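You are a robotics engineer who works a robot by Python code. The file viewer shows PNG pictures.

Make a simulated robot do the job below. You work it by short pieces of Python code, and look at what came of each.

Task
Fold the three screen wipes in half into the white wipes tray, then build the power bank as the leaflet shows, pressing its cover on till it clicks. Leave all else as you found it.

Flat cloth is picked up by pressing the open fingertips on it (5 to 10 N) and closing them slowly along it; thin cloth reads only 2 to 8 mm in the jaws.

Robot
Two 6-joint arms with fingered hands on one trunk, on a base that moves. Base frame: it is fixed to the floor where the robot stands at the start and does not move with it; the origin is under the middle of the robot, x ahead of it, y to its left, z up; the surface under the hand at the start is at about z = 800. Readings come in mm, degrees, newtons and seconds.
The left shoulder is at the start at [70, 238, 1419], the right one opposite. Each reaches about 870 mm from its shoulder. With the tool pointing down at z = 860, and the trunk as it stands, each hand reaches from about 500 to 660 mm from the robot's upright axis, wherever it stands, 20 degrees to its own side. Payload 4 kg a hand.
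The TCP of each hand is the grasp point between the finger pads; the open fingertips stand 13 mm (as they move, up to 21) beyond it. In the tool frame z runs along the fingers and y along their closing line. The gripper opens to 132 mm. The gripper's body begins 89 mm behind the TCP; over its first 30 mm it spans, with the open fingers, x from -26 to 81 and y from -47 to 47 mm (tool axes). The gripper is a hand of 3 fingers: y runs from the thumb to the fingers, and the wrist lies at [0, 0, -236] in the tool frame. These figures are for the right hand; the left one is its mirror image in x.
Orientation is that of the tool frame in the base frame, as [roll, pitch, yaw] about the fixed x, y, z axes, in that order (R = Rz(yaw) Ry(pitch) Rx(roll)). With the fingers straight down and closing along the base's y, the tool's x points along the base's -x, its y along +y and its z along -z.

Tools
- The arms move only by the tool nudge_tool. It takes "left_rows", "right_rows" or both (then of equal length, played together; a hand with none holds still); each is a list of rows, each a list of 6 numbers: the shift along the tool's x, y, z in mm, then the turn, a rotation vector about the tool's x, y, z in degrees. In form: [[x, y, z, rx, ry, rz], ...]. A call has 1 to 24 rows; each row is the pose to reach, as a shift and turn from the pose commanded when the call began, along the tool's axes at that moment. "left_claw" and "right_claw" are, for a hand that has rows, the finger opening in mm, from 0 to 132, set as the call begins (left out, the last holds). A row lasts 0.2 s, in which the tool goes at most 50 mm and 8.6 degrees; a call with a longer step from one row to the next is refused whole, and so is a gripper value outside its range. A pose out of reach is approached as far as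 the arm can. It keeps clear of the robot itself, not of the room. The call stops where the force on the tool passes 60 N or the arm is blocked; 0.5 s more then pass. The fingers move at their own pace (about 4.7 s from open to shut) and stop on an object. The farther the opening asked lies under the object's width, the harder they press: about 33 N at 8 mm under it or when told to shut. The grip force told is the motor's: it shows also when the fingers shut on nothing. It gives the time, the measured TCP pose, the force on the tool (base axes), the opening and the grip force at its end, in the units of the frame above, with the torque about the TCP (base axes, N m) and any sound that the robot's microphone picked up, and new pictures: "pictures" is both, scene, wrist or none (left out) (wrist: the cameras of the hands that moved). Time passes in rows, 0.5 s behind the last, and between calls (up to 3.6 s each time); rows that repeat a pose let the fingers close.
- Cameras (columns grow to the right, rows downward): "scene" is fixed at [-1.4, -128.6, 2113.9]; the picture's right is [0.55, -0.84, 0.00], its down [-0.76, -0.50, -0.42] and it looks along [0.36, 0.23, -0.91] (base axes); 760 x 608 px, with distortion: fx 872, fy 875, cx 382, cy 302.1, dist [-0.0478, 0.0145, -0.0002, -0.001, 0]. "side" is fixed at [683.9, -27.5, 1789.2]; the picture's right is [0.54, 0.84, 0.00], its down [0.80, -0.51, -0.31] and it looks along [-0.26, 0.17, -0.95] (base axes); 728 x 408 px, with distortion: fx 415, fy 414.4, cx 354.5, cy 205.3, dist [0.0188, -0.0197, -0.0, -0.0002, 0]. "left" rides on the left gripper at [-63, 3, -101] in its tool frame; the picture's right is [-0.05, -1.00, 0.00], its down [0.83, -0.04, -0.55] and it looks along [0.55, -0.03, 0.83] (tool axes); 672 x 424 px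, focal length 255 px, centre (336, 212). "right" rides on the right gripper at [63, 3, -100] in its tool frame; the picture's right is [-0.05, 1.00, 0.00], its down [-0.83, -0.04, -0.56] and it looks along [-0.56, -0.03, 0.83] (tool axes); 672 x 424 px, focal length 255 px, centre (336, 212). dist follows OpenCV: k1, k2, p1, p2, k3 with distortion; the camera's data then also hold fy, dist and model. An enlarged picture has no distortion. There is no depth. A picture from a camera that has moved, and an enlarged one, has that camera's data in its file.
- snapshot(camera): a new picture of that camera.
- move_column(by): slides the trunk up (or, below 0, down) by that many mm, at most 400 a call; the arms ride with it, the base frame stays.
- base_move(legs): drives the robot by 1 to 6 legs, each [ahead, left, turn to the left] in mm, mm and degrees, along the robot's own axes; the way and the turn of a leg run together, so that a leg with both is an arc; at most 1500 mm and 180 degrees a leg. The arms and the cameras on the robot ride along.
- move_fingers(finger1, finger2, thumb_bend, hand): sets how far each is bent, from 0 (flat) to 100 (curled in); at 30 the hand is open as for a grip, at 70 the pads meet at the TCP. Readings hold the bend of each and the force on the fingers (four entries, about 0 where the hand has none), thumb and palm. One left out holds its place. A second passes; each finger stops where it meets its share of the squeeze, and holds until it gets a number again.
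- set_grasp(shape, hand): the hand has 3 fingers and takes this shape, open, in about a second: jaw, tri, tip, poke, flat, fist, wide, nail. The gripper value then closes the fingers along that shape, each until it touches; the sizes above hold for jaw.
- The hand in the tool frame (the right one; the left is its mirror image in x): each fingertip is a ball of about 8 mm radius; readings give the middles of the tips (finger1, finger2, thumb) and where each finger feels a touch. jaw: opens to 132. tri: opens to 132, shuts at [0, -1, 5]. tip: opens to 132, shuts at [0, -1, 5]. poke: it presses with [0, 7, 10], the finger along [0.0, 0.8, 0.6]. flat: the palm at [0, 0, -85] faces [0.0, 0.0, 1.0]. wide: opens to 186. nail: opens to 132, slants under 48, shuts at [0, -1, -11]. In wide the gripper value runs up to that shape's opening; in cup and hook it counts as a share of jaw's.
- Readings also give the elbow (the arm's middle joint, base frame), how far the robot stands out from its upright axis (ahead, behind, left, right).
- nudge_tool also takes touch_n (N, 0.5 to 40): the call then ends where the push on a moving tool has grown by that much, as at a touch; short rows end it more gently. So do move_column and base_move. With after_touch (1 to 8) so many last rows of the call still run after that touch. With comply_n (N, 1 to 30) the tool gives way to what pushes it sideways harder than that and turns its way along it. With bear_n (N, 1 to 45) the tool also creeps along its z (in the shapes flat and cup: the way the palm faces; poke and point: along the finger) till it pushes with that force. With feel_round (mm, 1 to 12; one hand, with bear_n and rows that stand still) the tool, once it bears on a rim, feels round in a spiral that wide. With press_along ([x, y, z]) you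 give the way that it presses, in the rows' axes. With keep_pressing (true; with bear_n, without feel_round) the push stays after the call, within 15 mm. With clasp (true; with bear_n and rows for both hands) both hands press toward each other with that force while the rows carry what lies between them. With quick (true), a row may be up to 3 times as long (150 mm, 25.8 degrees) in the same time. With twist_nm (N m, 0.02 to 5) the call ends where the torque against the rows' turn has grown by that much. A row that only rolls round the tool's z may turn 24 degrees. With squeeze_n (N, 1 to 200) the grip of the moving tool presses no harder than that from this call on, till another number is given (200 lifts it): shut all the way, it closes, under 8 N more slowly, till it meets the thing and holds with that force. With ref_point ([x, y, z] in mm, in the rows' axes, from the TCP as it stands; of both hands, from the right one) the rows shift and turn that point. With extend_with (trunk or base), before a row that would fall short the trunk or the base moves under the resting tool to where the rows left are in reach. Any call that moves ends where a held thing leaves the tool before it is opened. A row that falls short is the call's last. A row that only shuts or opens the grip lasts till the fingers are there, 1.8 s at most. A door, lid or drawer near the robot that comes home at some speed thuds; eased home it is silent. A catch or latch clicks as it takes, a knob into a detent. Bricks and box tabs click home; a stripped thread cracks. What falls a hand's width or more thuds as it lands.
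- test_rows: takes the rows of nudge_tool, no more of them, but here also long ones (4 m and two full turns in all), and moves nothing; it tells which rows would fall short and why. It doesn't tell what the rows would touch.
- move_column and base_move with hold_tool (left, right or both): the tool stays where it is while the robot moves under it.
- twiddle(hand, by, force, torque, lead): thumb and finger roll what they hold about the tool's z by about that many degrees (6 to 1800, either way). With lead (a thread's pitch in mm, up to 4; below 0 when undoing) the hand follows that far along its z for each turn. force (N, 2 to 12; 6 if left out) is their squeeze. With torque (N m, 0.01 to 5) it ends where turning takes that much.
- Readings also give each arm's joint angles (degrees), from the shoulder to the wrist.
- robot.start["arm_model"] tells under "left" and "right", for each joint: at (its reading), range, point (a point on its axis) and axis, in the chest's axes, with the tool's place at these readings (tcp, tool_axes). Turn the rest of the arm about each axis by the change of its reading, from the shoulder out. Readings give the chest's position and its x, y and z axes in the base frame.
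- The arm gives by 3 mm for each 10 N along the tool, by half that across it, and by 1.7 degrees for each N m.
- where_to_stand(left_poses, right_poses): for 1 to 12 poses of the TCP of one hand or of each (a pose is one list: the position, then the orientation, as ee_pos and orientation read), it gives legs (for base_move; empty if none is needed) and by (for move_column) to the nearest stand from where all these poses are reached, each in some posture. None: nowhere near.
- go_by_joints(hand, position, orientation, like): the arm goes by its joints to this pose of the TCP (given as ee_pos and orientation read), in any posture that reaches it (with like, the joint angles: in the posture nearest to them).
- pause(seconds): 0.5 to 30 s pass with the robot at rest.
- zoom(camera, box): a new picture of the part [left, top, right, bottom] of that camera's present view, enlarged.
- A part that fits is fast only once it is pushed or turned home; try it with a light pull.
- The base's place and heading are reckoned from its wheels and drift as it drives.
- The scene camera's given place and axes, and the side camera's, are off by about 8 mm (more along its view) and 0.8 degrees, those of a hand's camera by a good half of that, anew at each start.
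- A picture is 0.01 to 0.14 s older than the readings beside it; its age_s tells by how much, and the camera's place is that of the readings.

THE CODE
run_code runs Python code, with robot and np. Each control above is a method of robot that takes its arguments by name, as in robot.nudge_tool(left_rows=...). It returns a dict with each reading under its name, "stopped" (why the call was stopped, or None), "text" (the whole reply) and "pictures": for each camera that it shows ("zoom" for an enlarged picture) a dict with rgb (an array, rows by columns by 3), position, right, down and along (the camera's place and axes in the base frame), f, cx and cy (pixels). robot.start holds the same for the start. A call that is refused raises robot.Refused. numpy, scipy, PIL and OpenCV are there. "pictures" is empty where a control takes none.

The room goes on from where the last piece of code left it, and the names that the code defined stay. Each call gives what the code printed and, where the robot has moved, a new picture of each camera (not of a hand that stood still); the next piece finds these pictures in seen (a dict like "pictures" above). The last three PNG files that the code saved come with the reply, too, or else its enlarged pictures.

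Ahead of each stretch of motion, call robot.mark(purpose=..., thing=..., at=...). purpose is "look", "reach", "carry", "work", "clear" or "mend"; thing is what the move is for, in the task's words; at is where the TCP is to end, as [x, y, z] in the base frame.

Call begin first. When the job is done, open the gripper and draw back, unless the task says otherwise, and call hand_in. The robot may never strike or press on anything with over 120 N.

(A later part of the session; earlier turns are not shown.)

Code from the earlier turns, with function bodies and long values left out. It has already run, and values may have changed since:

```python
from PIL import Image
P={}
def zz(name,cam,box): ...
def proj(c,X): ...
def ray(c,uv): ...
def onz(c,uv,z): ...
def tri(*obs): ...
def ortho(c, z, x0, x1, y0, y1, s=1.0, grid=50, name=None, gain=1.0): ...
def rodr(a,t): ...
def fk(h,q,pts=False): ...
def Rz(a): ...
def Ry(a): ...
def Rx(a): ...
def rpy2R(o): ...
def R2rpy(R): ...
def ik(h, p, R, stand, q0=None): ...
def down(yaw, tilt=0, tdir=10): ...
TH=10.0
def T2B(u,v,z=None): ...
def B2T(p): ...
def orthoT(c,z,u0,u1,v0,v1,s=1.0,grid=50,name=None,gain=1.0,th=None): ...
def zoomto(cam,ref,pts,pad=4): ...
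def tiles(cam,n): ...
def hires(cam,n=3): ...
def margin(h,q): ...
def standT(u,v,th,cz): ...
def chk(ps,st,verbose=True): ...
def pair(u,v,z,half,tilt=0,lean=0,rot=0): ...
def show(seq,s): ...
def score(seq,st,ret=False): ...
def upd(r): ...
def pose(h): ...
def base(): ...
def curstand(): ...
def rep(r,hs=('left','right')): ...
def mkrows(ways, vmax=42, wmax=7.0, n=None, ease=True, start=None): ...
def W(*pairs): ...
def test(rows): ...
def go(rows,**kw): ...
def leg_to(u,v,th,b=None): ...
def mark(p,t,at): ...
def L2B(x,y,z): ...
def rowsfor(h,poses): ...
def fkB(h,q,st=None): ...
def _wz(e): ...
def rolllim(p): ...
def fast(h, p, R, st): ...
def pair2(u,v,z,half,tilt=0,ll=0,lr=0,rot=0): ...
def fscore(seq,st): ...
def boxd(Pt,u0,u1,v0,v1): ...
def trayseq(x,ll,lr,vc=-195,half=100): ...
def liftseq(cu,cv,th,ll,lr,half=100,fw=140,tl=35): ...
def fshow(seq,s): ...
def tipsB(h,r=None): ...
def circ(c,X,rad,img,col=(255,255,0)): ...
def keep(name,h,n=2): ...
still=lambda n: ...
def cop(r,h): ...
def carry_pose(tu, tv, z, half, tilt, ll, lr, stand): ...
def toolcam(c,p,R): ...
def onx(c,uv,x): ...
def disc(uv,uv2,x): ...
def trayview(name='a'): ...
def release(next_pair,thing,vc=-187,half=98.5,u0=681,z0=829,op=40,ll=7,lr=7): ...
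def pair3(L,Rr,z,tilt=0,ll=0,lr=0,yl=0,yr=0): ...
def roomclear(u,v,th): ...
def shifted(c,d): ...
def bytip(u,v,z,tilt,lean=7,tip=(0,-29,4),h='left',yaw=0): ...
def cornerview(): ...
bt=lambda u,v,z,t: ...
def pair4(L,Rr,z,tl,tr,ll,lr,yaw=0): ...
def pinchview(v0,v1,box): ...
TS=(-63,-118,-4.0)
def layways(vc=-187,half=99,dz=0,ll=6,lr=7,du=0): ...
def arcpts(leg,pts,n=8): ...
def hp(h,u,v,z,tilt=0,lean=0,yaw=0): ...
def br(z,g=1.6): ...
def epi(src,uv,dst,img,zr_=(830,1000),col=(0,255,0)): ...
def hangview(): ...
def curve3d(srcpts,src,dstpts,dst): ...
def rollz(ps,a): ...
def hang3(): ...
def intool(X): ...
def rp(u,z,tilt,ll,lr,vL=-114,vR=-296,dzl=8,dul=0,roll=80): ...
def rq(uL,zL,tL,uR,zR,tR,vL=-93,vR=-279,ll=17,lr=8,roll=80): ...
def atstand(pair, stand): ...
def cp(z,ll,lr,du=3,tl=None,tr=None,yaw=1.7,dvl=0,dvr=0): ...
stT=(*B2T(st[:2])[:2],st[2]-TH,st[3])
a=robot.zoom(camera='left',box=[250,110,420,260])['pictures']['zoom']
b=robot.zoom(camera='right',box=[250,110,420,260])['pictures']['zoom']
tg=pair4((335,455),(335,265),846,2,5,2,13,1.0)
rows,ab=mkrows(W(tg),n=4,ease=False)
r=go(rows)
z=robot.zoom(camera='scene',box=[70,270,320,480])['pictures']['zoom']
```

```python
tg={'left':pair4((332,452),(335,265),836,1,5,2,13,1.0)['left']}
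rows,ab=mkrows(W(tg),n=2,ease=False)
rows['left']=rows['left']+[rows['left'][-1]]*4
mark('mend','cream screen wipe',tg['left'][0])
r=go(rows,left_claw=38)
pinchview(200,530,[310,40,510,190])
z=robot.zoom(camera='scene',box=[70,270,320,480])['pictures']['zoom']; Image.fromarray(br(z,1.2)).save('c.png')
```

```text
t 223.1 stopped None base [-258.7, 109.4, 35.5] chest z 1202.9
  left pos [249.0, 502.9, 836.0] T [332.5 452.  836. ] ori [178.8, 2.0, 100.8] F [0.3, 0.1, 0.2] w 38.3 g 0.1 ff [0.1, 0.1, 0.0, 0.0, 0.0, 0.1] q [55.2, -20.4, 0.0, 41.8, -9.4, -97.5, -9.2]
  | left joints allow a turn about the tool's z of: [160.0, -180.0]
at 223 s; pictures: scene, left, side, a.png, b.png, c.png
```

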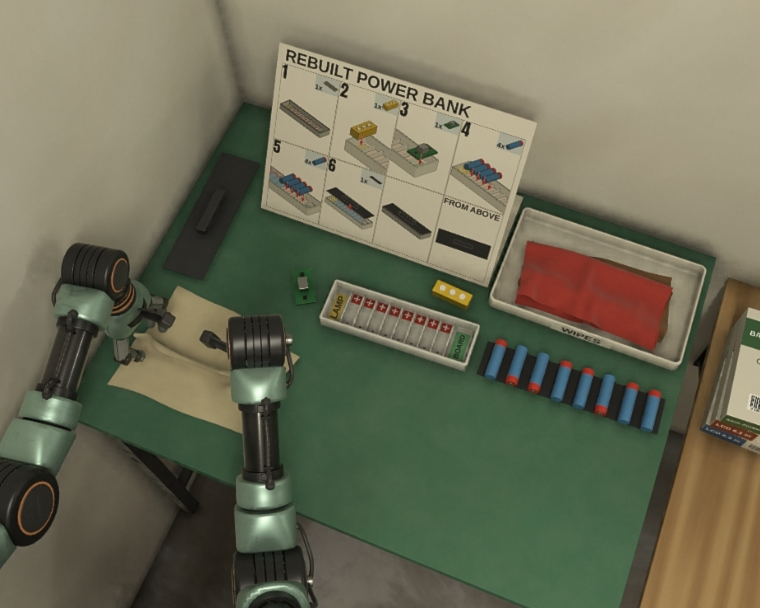

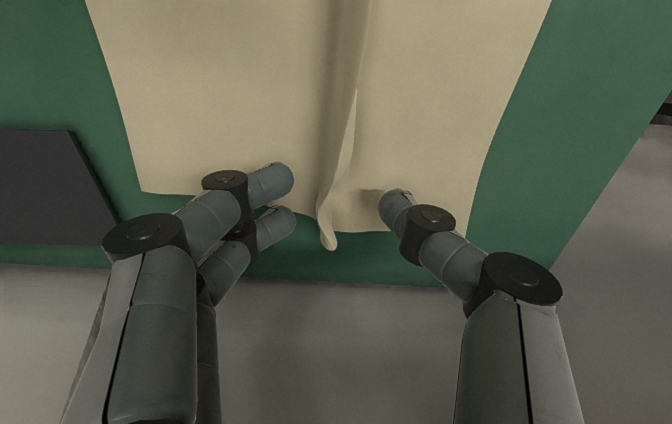

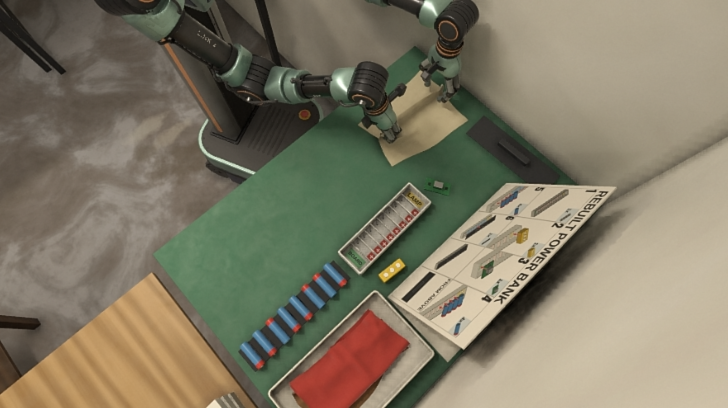

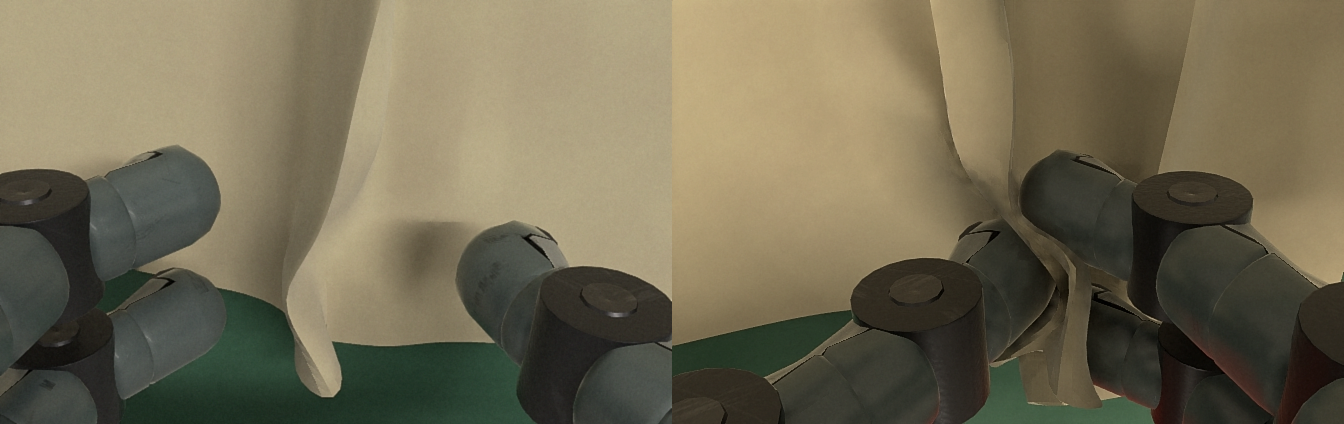

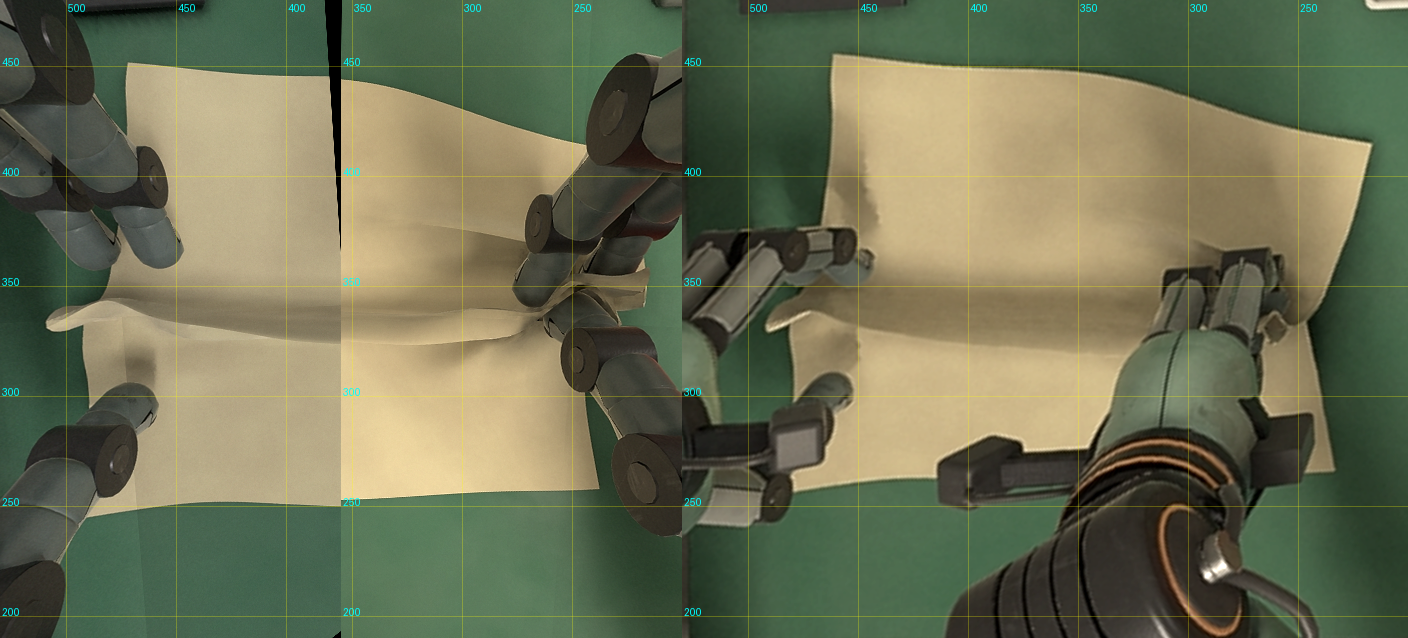

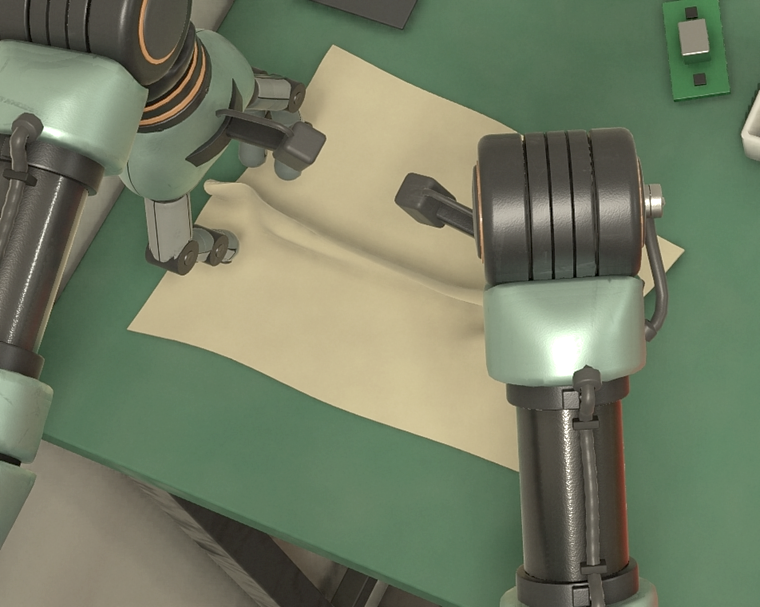

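```python
tg={'left':pair4((338,455),(335,265),816.5,0,5,2,13,1.0)['left']}
fshow([tg],stT)
rows,ab=mkrows(W(tg),n=3,ease=False)
t=robot.test_rows(left_rows=rows['left']); print(t['text'][:150])
if 'every row' in t['text']:
    r=go(rows)
    r=go({'left':still(2)},left_claw=0)
    print(r['left_fingertips'])
    pinchview(200,530,[310,40,510,190])
    z=robot.zoom(camera='scene',box=[70,270,320,480])['pictures']['zoom']; Image.fromarray(br(z,1.2)).save('c.png')
```

```text
[('l', array([ 64. , -19.2,  21.7,  87.4,  -0.5]))]
every row is in reach
left fingertips at the last pose, as now bent (base frame): [[282.0, 501.0, 812.0], [278.0, 524.0, 810.0], [226.0, 502.0, 813.0]
t 224.7 stopped None base [-258.7, 109.4, 35.5] chest z 1202.9
  left pos [253.7, 507.9, 816.6] T [338.  456.1 816.6] ori [180.0, 1.8, 101.4] F [0.3, -0.2, 0.5] w 38.3 g 0.1 ff [0.1, 0.0, 0.0, 0.1, 0.1, 0.1] q [60.2, -19.3, 0.0, 29.4, -7.7, -91.1, -7.4]
  | left joints allow a turn about the tool's z of: [160.0, -180.0]
t 227.2 stopped None base [-258.7, 109.4, 35.5] chest z 1202.9
  left pos [253.2, 507.4, 817.3] T [337.5 455.7 817.3] ori [180.0, 1.8, 101.4] F [0.8, -0.7, 1.1] w 0.0 g 32.4 ff [0.0, 0.1, 0.0, 0.0, 0.0, 0.0] q [59.9, -19.4, 0.0, 30.2, -7.8, -91.5, -7.5]
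  | left joints allow a turn about the tool's z of: [160.0, -180.0]
[[-12.2, 6.1, 6.0], [12.0, 5.2, 5.8], [-0.4, -5.3, 4.0]]
at 227 s; pictures: scene, left, side, a.png, b.png, c.png
```

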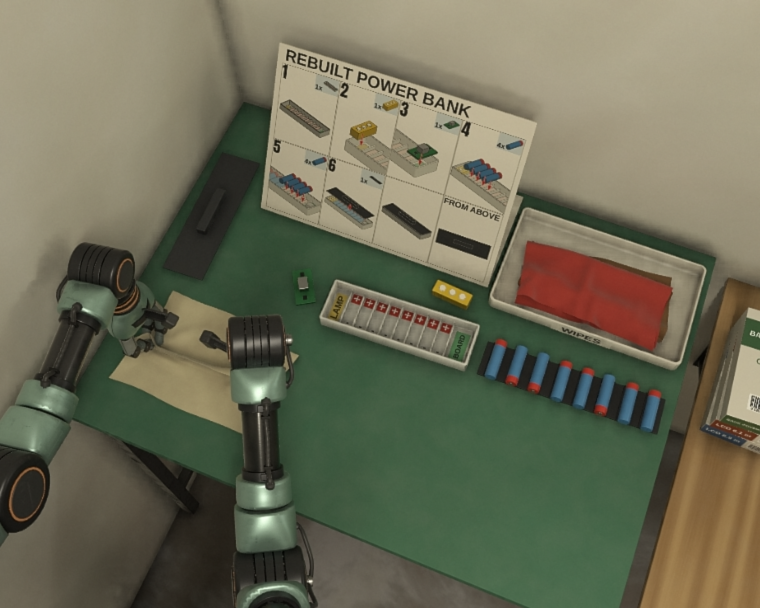

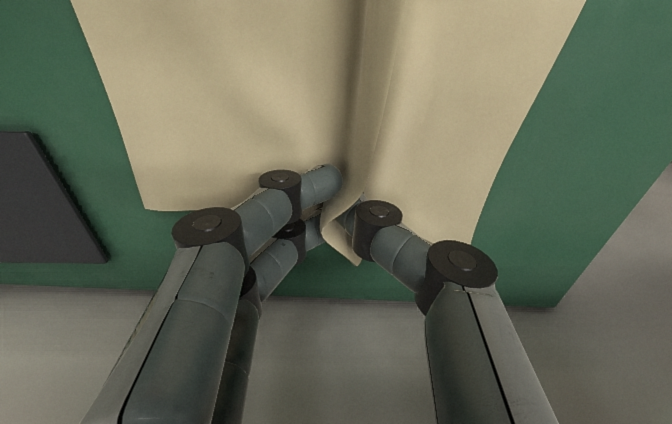

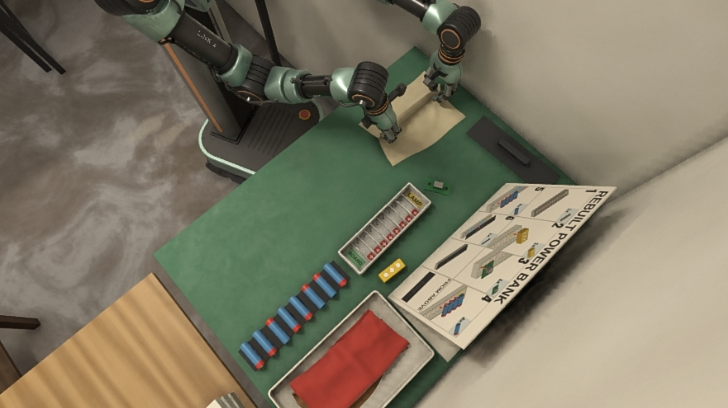

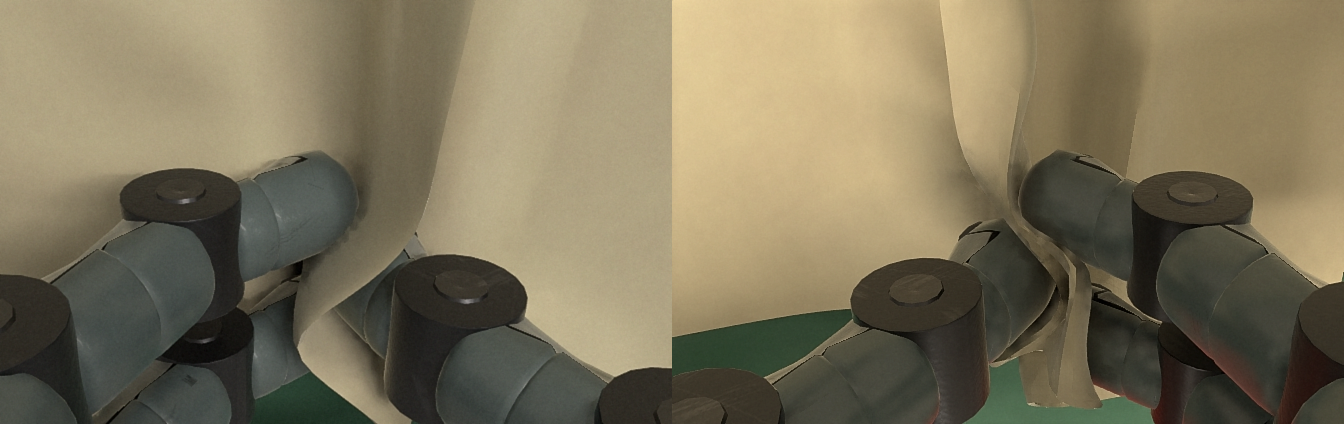

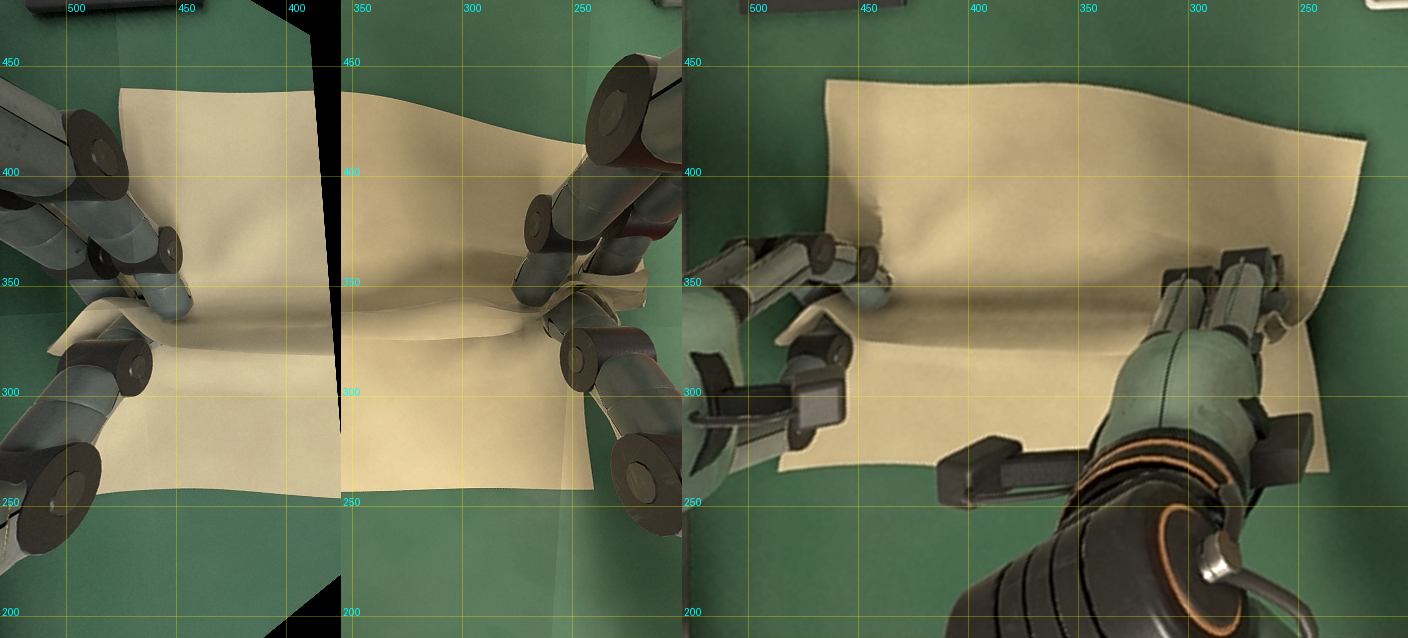

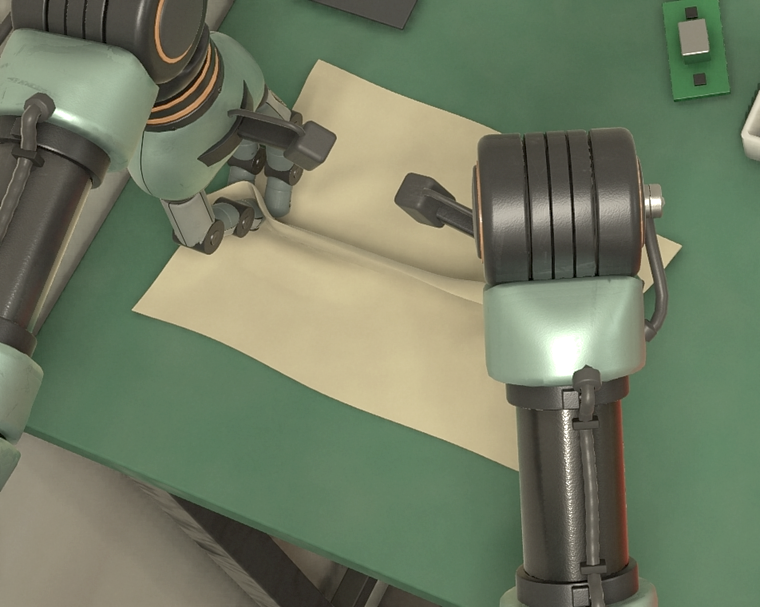

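```python
def lp(uL,vL,z,rot,tilt,ll,lr,D=191,dzr=0):
    A=Rz(TH+rot); pL=T2B(uL,vL,z); pR=pL+A@np.array([0,-D,0])+[0,0,dzr]
    return {'left':(pL,A@Ry(-tilt)@Rx(-ll)@down(0)),'right':(pR,A@Ry(-tilt)@Rx(lr)@down(0))}
stB=curstand()
for z in [870,920,985]:
    best=[]
    for uL in range(330,440,15):
      for vL in range(420,480,10):
        for rot in (0,6,12,18,25):
          for tilt in (5,12,20,28,36):
            for ll in (2,8,14):
              ps=lp(uL,vL,z,rot,tilt,ll,12)
              wv=B2T(ps['left'][0]-236*ps['left'][1][:,2])[1]
              if wv>468 or vL>470: continue
              best.append((fscore([ps],stB),uL,vL,rot,tilt,ll,wv))
    best.sort(reverse=True); print(z); [print(np.round(b,1)) for b in best[:6]]
```

```text
870
[  0.9 390.  440.    6.   12.    8.  467.6]
[  0.7 360.  460.    6.    5.    2.  466. ]
[  0.6 390.  460.    6.   12.    2.  463.1]
[  0.6 390.  470.   18.   12.    2.  462.7]
[  0.6 390.  470.   12.   12.    2.  467.9]
[  0.5 420.  440.    6.   20.    8.  464.3]
920
[  1.  390.  470.   12.   12.    2.  467.9]
[  0.8 375.  440.   18.    5.    8.  464.9]
[  0.7 390.  440.    6.   12.    8.  467.6]
[  0.7 405.  450.   25.   12.    8.  459.2]
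[  0.6 405.  420.   12.   12.   14.  465.9]
[  0.6 375.  440.   25.    5.    8.  461.2]
985
[  1.1 435.  420.   12.   20.   14.  459.6]
[  1.  405.  450.   25.   12.    8.  459.2]
[  1.  435.  430.   18.   20.   14.  460.1]
[  0.9 435.  460.   25.   20.    8.  456. ]
[  0.9 390.  470.   18.   12.    2.  462.7]
[  0.8 435.  450.   18.   20.    8.  456.5]
at 227 s; pictures: none, as the robot has not moved
```

```python
seqL=[lp(352,458,858,3,4,2,13,dzr=5),lp(385,452,905,9,10,5,13),lp(415,440,950,15,16,10,12),lp(440,430,992,20,22,13,12)]
fshow(seqL,stT)
for ps in seqL: print(B2T(ps['left'][0]-236*ps['left'][1][:,2]).round(),B2T(ps['right'][0]).round())
def lay2(vc=-188,half=95.5,ll=12,lr=8):
    return [pair2(u,vc,z,half,t,ll,lr) for u,z,t in [(775,965,52),(783,930,56),(740,893,48),(672,860,38)]]
for v in (-118,-100,-80,-60):
    for ll in (8,14,20):
        print(v,ll,round(fscore(lay2(ll=ll),standT(-63,v,-4,1203)),1),round(roomclear(-63,v,-4)))
```

```text
[('l', array([ 61. , -19.8,  34.6,  93.3,   0.3])), ('r', array([ 33.2,  -6.4,  88. , 112.2,   0.9]))]
    [('l', array([ 65.2, -20. ,  34.5,  91.1,   0.9])), ('r', array([ 41. ,  -2.5,  82.4, 110. ,   2. ]))]
    [('l', array([ 67.8, -20.5,  36.3,  88.4,   0.9])), ('r', array([ 48.7,   1.2,  76.4, 107.2,   3.4]))]
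    [('l', array([ 69.3, -21.9,  39.1,  85.6,  -0.3])), ('r', array([ 54.9,   4.4,  71.1, 103.2,   5.4]))]
[ 335.  465. 1093.] [362. 267. 863.]
[ 341.  466. 1137.] [415. 263. 905.]
[ 343.  463. 1173.] [464. 256. 950.]
[ 341.  450. 1205.] [505. 251. 992.]
-118 8 -3.2 37
-118 14 -0.4 37
-118 20 2.5 37
-100 8 -4.8 44
-100 14 -2.2 44
-100 20 0.7 44
-80 8 -6.5 55
-80 14 -4.0 55
-80 20 -1.2 55
-60 8 -7.9 68
-60 14 -5.6 68
-60 20 -3.0 68
at 227 s; pictures: none, as the robot has not moved
```

```python
fshow(lay2(ll=14),(-63,-118,-4,1203))
fshow([rp(752,926,50,16,8,vL=-95,vR=-277,dzl=4)],(-63,-118,-4,1203))
print(TS)
```

```text
[('l', array([ 54.5, -11.8,  51.2,  53.3,   5.6])), ('r', array([58.3, -8.6, 45.1, 51.9,  3.8]))]
    [('l', array([ 52.2, -11.4,  46.6,  42.6,   4.2])), ('r', array([56.3, -8.4, 40.1, 41. ,  2.5]))]
    [('l', array([ 45.6, -12.4,  56.3,  53.5,   4.4])), ('r', array([48.9, -8.8, 51.6, 53.2,  5.7]))]
    [('l', array([ 36.7, -14.6,  70.2,  68.4,  -0.4])), ('r', array([39.7, -9.8, 67. , 69.3,  5.3]))]
    [('l', array([ 48.5, -11.8,  56.6,  54.7,   5.9])), ('r', array([51.7, -9.6, 51.3, 53.6,  5.6]))]
(-63, -118, -4.0)
at 227 s; pictures: none, as the robot has not moved
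```

```python
seqL=[lp(352,458,858,3,4,2,13,dzr=5),lp(383,453,905,9,10,5,13),lp(410,443,950,15,15,10,12),lp(428,437,992,21,19,13,12)]
fshow(seqL,stT)
rows,ab=mkrows(W(*seqL),vmax=26,wmax=5); print(len(rows['left']))
t=robot.test_rows(left_rows=rows['left'],right_rows=rows['right']); print(t['text'][:200])
if 'every row' in t['text']:
    mark('carry','cream screen wipe',T2B(672,-188,860))
    r=go(rows)
    TS2=(-63,-122,-4); leg=leg_to(*TS2); print(leg)
    for a in arcpts(leg,[pose('left')[0],pose('right')[0]]): print(a)
    a=robot.zoom(camera='left',box=[220,0,480,290])['pictures']['zoom']; b=robot.zoom(camera='right',box=[200,0,460,290])['pictures']['zoom']
    Image.fromarray(np.hstack([br(a,1.2),br(b,1.2)])).save('a.png')
    z=robot.zoom(camera='scene',box=[120,170,380,400])['pictures']['zoom']; Image.fromarray(br(z,1.2)).save('c.png')
```

```text
[('l', array([ 61. , -19.8,  34.6,  93.3,   0.3])), ('r', array([ 33.2,  -6.4,  88. , 112.2,   0.9]))]
    [('l', array([ 64.4, -20. ,  36.1,  91.9,   0.8])), ('r', array([ 40.8,  -2.8,  82.8, 110.2,   1.9]))]
    [('l', array([ 67.6, -20.1,  37. ,  89.9,   1.2])), ('r', array([ 48.9,   0.6,  76.2, 108.1,   2.9]))]
    [('l', array([ 69.5, -21. ,  39.7,  89.2,   0.7])), ('r', array([ 56.6,   3.2,  68.5, 105.4,   4.3]))]
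11
every row is in reach
left fingertips at the last pose, as now bent (base frame): [[359.0, 497.0, 990.0], [347.0, 518.0, 985.0], [344.0, 503.0, 986.0]]
right fingertips at the last pose, as now bent (
t 229.9 stopped None base [-258.7, 109.4, 35.5] chest z 1202.9
  left pos [345.8, 504.0, 991.6] T [428.1 436.3 991.6] ori [160.8, 12.6, 116.7] F [0.9, -1.4, 0.0] w 0.0 g 32.9 ff [0.1, 0.1, 0.1, 0.0, 0.0, 0.1] q [68.0, -21.0, 0.0, 43.5, 0.9, -91.4, 11.5]
  right pos [443.9, 340.7, 993.0] T [496.3 258.4 993. ] ori [160.6, -11.4, 124.9] F [-1.9, 2.0, -0.1] w 0.0 g 14.6 ff [0.0, 0.0, 0.1, 0.1, 0.0, 0.1] q [56.0, 2.8, 0.0, 70.8, 13.4, -106.6, 6.7]
  | left joints allow a turn about the tool's z of: [180.0, -160.0]
  | right joints allow a turn about the tool's z of: [160.0, -170.0]
[119.82892974279498, -305.42929215581773, -29.5]
([array([428., 436.]), array([496., 258.])], 19)
([array([474., 364.]), array([531., 182.])], 51)
([array([515., 289.]), array([560., 104.])], 82)
([array([551., 211.]), array([584.,  24.])], 111)
([array([583., 132.]), array([603., -58.])], 139)
([array([609.,  50.]), array([ 617., -140.])], 147)
([array([629., -33.]), array([ 626., -223.])], 103)
([array([ 645., -117.]), array([ 629., -307.])], 63)
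([array([ 654., -202.]), array([ 626., -390.])], 35)
at 230 s; pictures: scene, right, left, side, a.png, c.png
```

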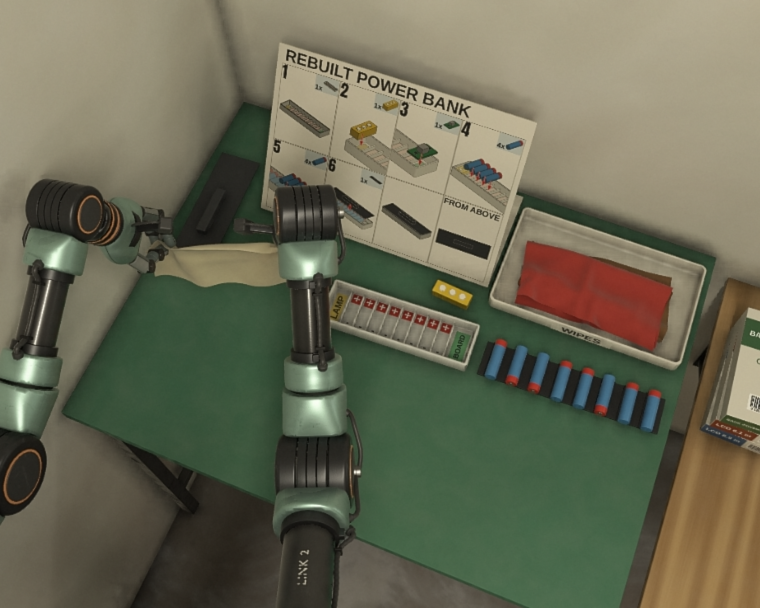

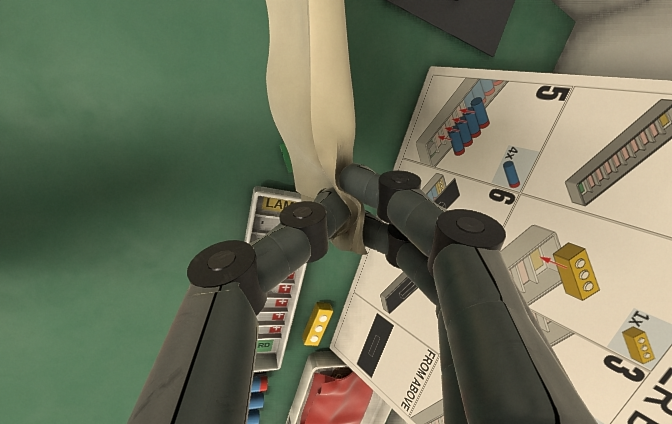

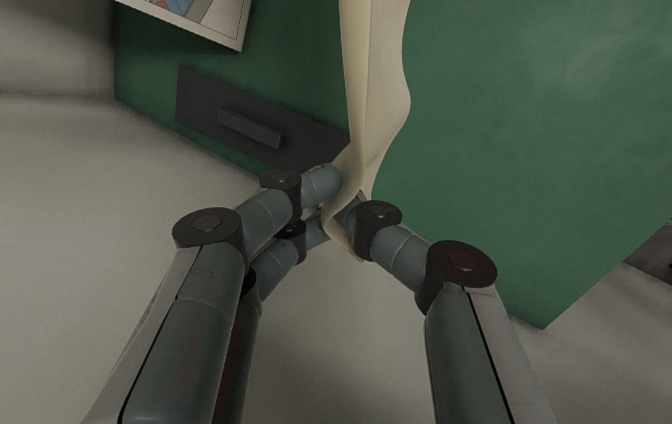

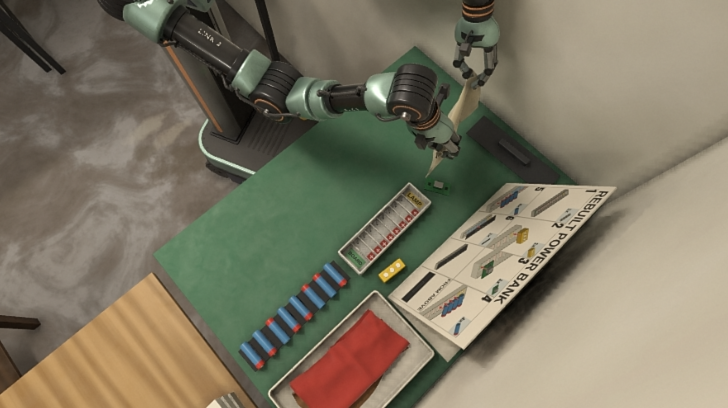

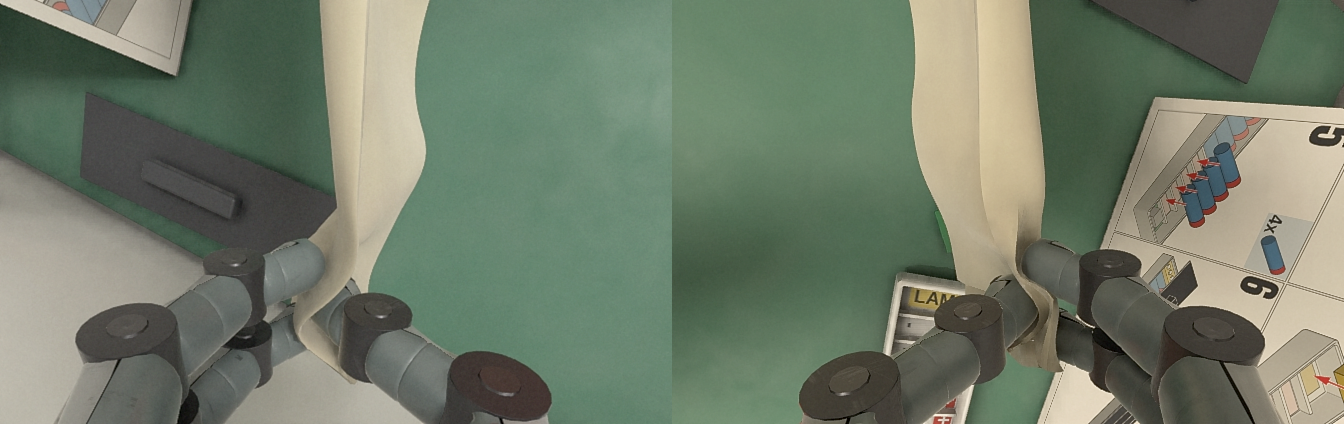

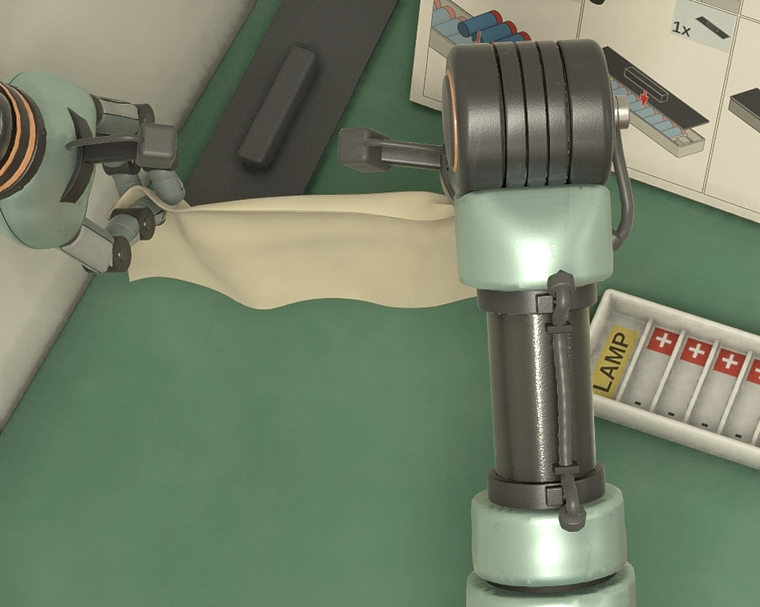

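```python
pL,RL=pose('left'); pR,RR=pose('right'); d=(pL-pR)/np.linalg.norm(pL-pR)
r=go({'right':rowsfor('right',[(pR+4*d,RR)])})
r=upd(robot.base_move(legs=[leg_to(*TS2)])); rep(r)
b=base(); print(B2T(b[:2]),b[2]-TH)
a=robot.zoom(camera='left',box=[220,0,480,290])['pictures']['zoom']; b=robot.zoom(camera='right',box=[200,0,460,290])['pictures']['zoom']
Image.fromarray(np.hstack([br(a,1.2),br(b,1.2)])).save('a.png')
```

```text
t 231.4 stopped None base [-258.7, 109.4, 35.5] chest z 1202.9
  right pos [442.8, 343.6, 991.8] T [495.7 261.5 991.8] ori [160.6, -11.4, 124.7] F [-1.3, 1.2, 0.0] w 0.0 g 14.8 ff [0.0, 0.0, 0.0, 0.0, 0.0, 0.0] q [56.0, 2.4, 0.0, 70.6, 12.9, -106.4, 6.9]
  | right joints allow a turn about the tool's z of: [160.0, -170.0]
t 234.2 stopped None base [-31.0, -134.4, 7.0] chest z 1202.9
  left pos [687.9, -75.8, 991.7] T [ 664.3 -194.1  991.7] ori [160.8, 12.6, 88.0] F [-0.1, -0.3, -0.1] w 0.0 g 32.9 ff [0.0, 0.0, 0.0, 0.0, 0.1, 0.0] q [68.1, -21.0, 0.0, 43.2, 0.9, -91.2, 11.5]
  right pos [695.1, -262.9, 992.3] T [ 638.9 -379.6  992.3] ori [160.6, -11.4, 96.1] F [-0.7, 1.7, 0.0] w 0.0 g 15.0 ff [0.1, 0.0, 0.0, 0.1, 0.0, 0.1] q [56.0, 2.4, 0.0, 70.7, 12.9, -106.4, 6.9]
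[ -53.9 -127.     0. ] -3.0
at 234 s; pictures: scene, right, left, side, a.png
```

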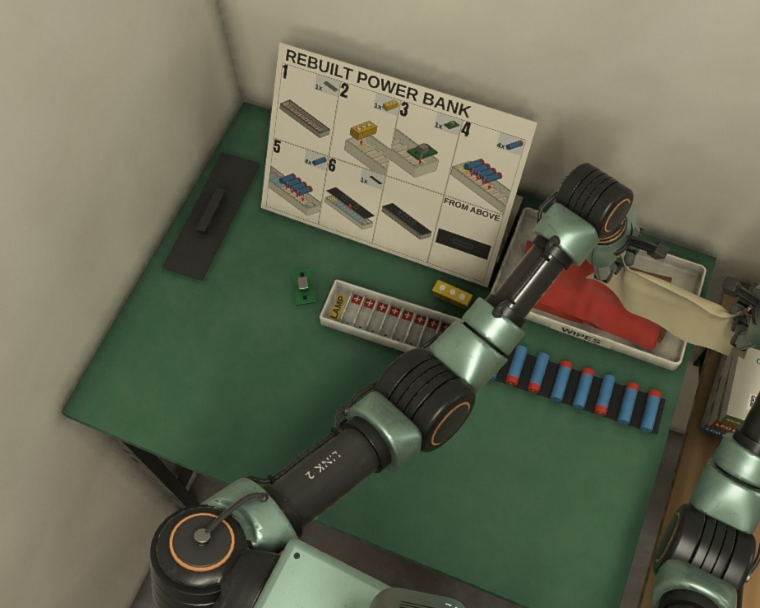

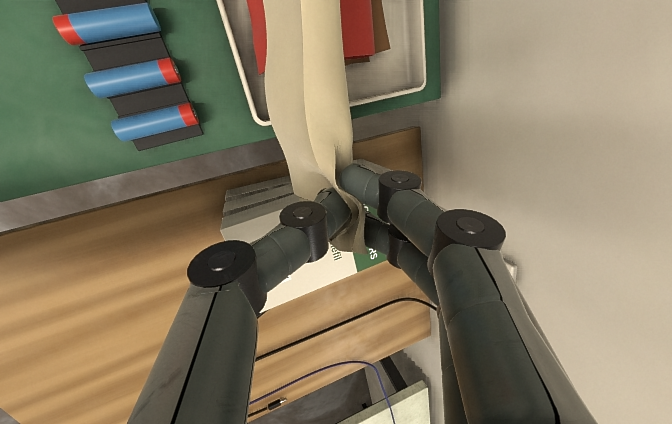

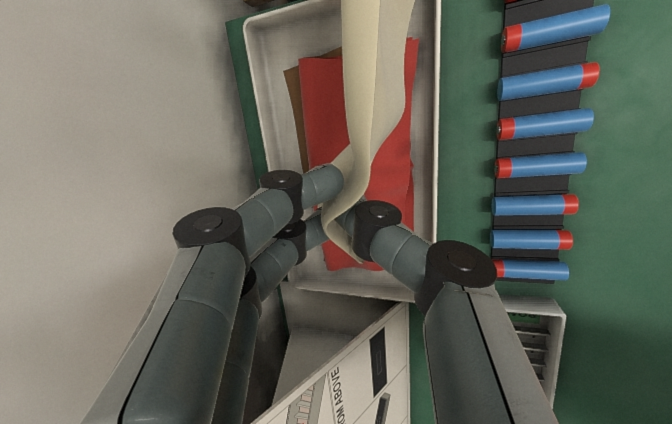

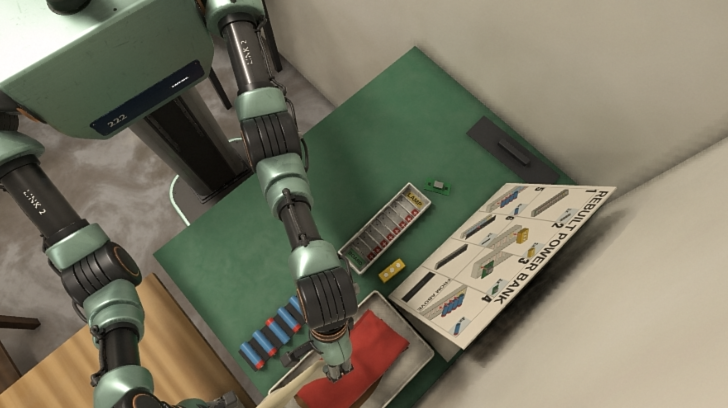

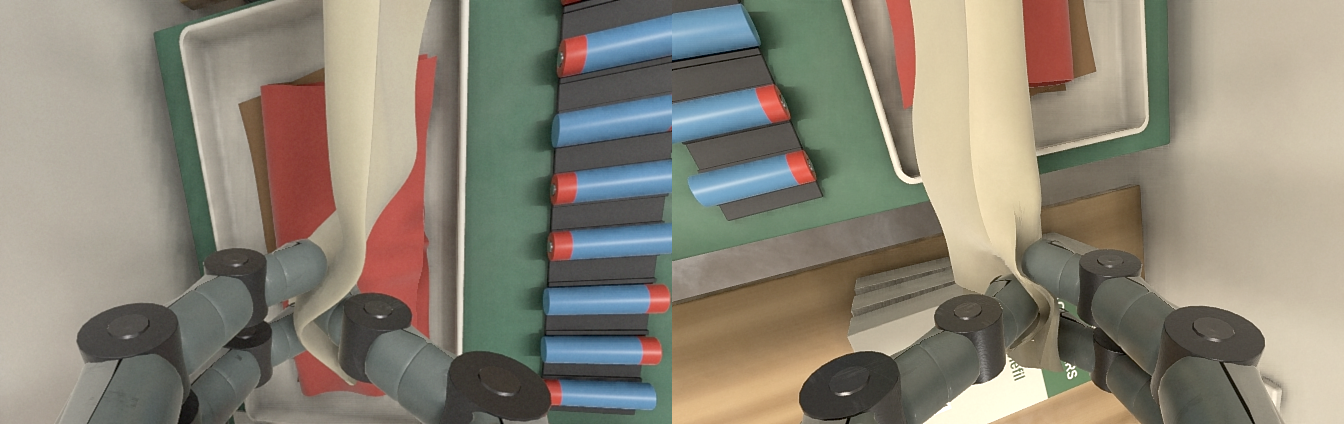

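```python
st=curstand(); stT=(*B2T(st[:2])[:2],st[2]-TH,st[3])
seq=[pair2(712,-232,985,93.6,35,14,11,-4),pair2(772,-190,962,93.6,52,14,10)]
fshow(seq,stT)
rows,ab=mkrows(W(*seq),vmax=22,wmax=5); print(len(rows['left']))
t=robot.test_rows(left_rows=rows['left'],right_rows=rows['right']); print(t['text'][:200])
if 'every row' in t['text']:
    r=go(rows)
    r=upd(robot.pause(seconds=1.5))
    P['zs']=robot.zoom(camera='scene',box=[490,170,730,350])['pictures']['zoom']; Image.fromarray(br(P['zs'],1.2)).save('b.png')
    P['zd']=robot.zoom(camera='side',box=[270,290,450,408])['pictures']['zoom']; Image.fromarray(br(P['zd'],1.2)).save('c.png')
```

```text
[('l', array([ 58.8, -16.6,  54.5,  77.8,   3.2])), ('r', array([54.6, -4.3, 65.3, 84.6, 10.8]))]
    [('l', array([ 51.9, -12.9,  55.2,  54.9,   5.5])), ('r', array([53.8, -7.9, 53.1, 55.4,  6.2]))]
9
every row is in reach
left fingertips at the last pose, as now bent (base frame): [[784.0, 28.0, 965.0], [785.0, 51.0, 960.0], [777.0, 39.0, 956.0]]
right fingertips at the last pose, as now bent (bas
t 237.0 stopped None base [-31.0, -134.3, 7.0] chest z 1202.9
  left pos [776.1, 40.2, 961.8] T [771.3 -95.2 961.8] ori [127.2, 8.4, 88.9] F [0.0, -1.0, 0.4] w 0.0 g 32.7 ff [0.0, 0.1, 0.1, 0.1, 0.0, 0.1] q [50.9, -12.8, 0.0, 57.9, -1.6, -56.2, 2.3]
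  right pos [808.9, -144.9, 962.4] T [ 771.4 -283.2  962.4] ori [127.6, -6.4, 107.9] F [-0.9, 2.4, -0.4] w 0.0 g 15.4 ff [0.0, 0.0, 0.0, 0.1, 0.0, 0.1] q [53.1, -8.3, 0.0, 55.1, 5.1, -56.5, -4.3]
  | left joints allow a turn about the tool's z of: [170.0, -170.0]
  | right joints allow a turn about the tool's z of: [170.0, -160.0]
at 239 s; pictures: scene, right, left, side, b.png, c.png
```

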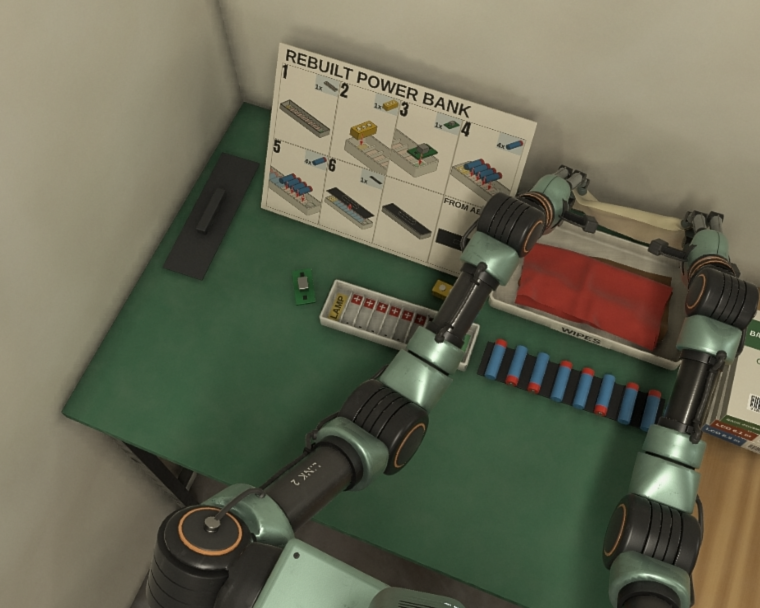

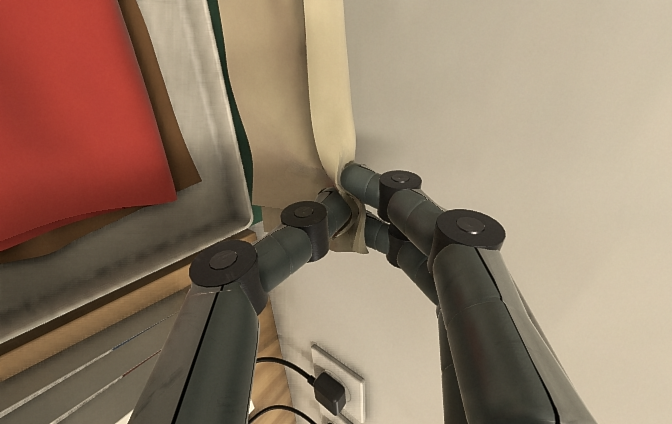

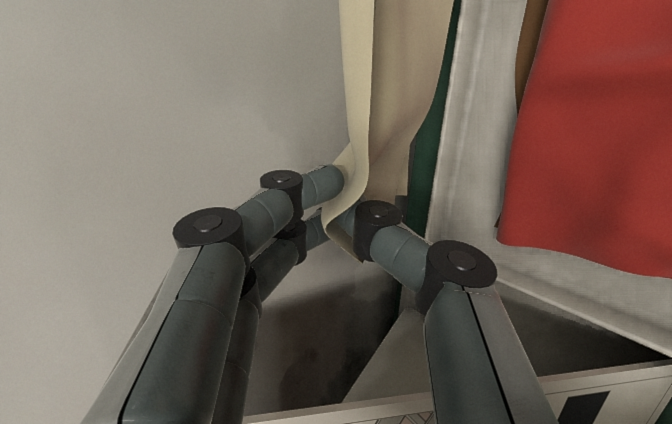

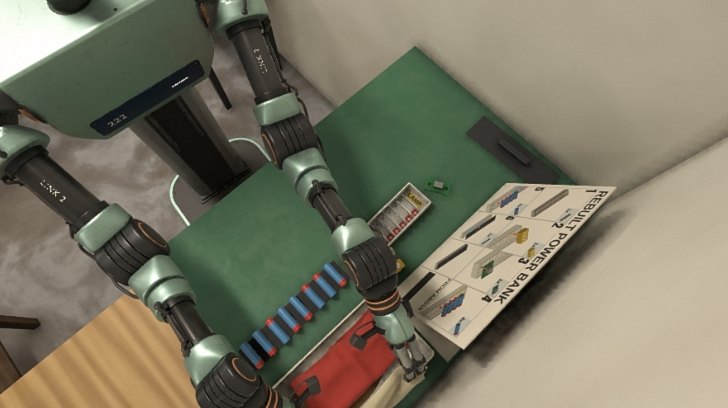

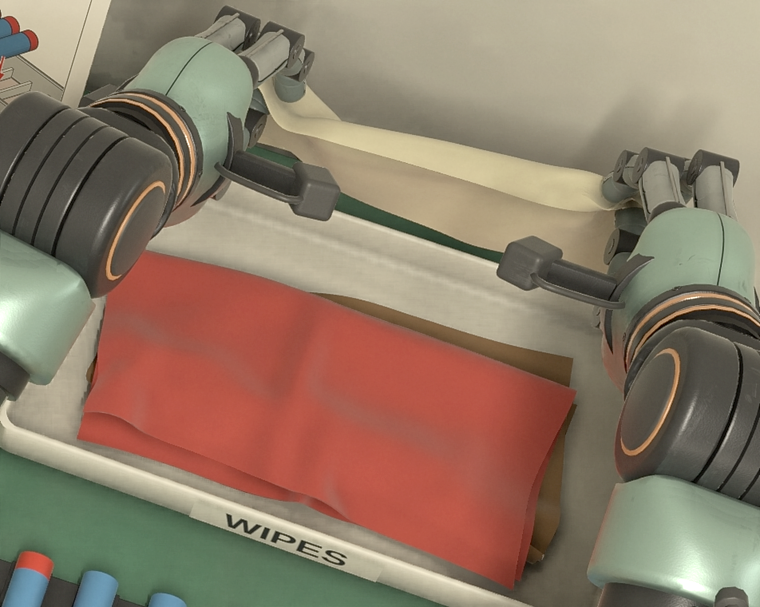

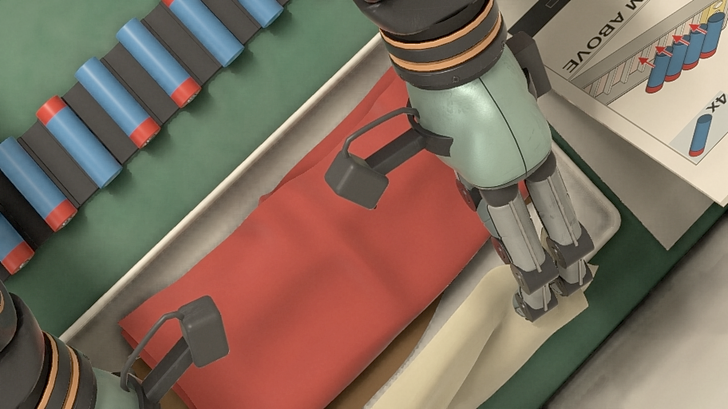

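```python
P['zl']=robot.zoom(camera='left',box=[290,0,520,270])['pictures']['zoom']; P['zr']=robot.zoom(camera='right',box=[170,0,400,270])['pictures']['zoom']
Image.fromarray(np.hstack([br(P['zl'],1.5),br(P['zr'],1.3)])).save('a.png')
P['zd']=robot.zoom(camera='side',box=[350,340,450,408])['pictures']['zoom']; Image.fromarray(br(P['zd'],1.1)).save('c.png')
P['zs']=robot.zoom(camera='scene',box=[555,175,705,275])['pictures']['zoom']; Image.fromarray(br(P['zs'],1.2)).save('b.png')
for z in (850,865,880):
    print(z,'R',B2T(onz(seen['right'],(253,205),z)),'L1',B2T(onz(seen['left'],(410,145),z)),'L2',B2T(onz(seen['left'],(406,196),z)))
```

```text
850 R [ 796.4 -315.4  850. ] L1 [ 815.6 -115.6  850. ] L2 [812.2 -72.5 850. ]
865 R [ 787.3 -309.1  865. ] L1 [ 804.9 -116.9  865. ] L2 [801.8 -77.3 865. ]
880 R [ 778.3 -302.8  880. ] L1 [ 794.2 -118.3  880. ] L2 [791.4 -82.2 880. ]
at 239 s; pictures: a.png, c.png, b.png
```

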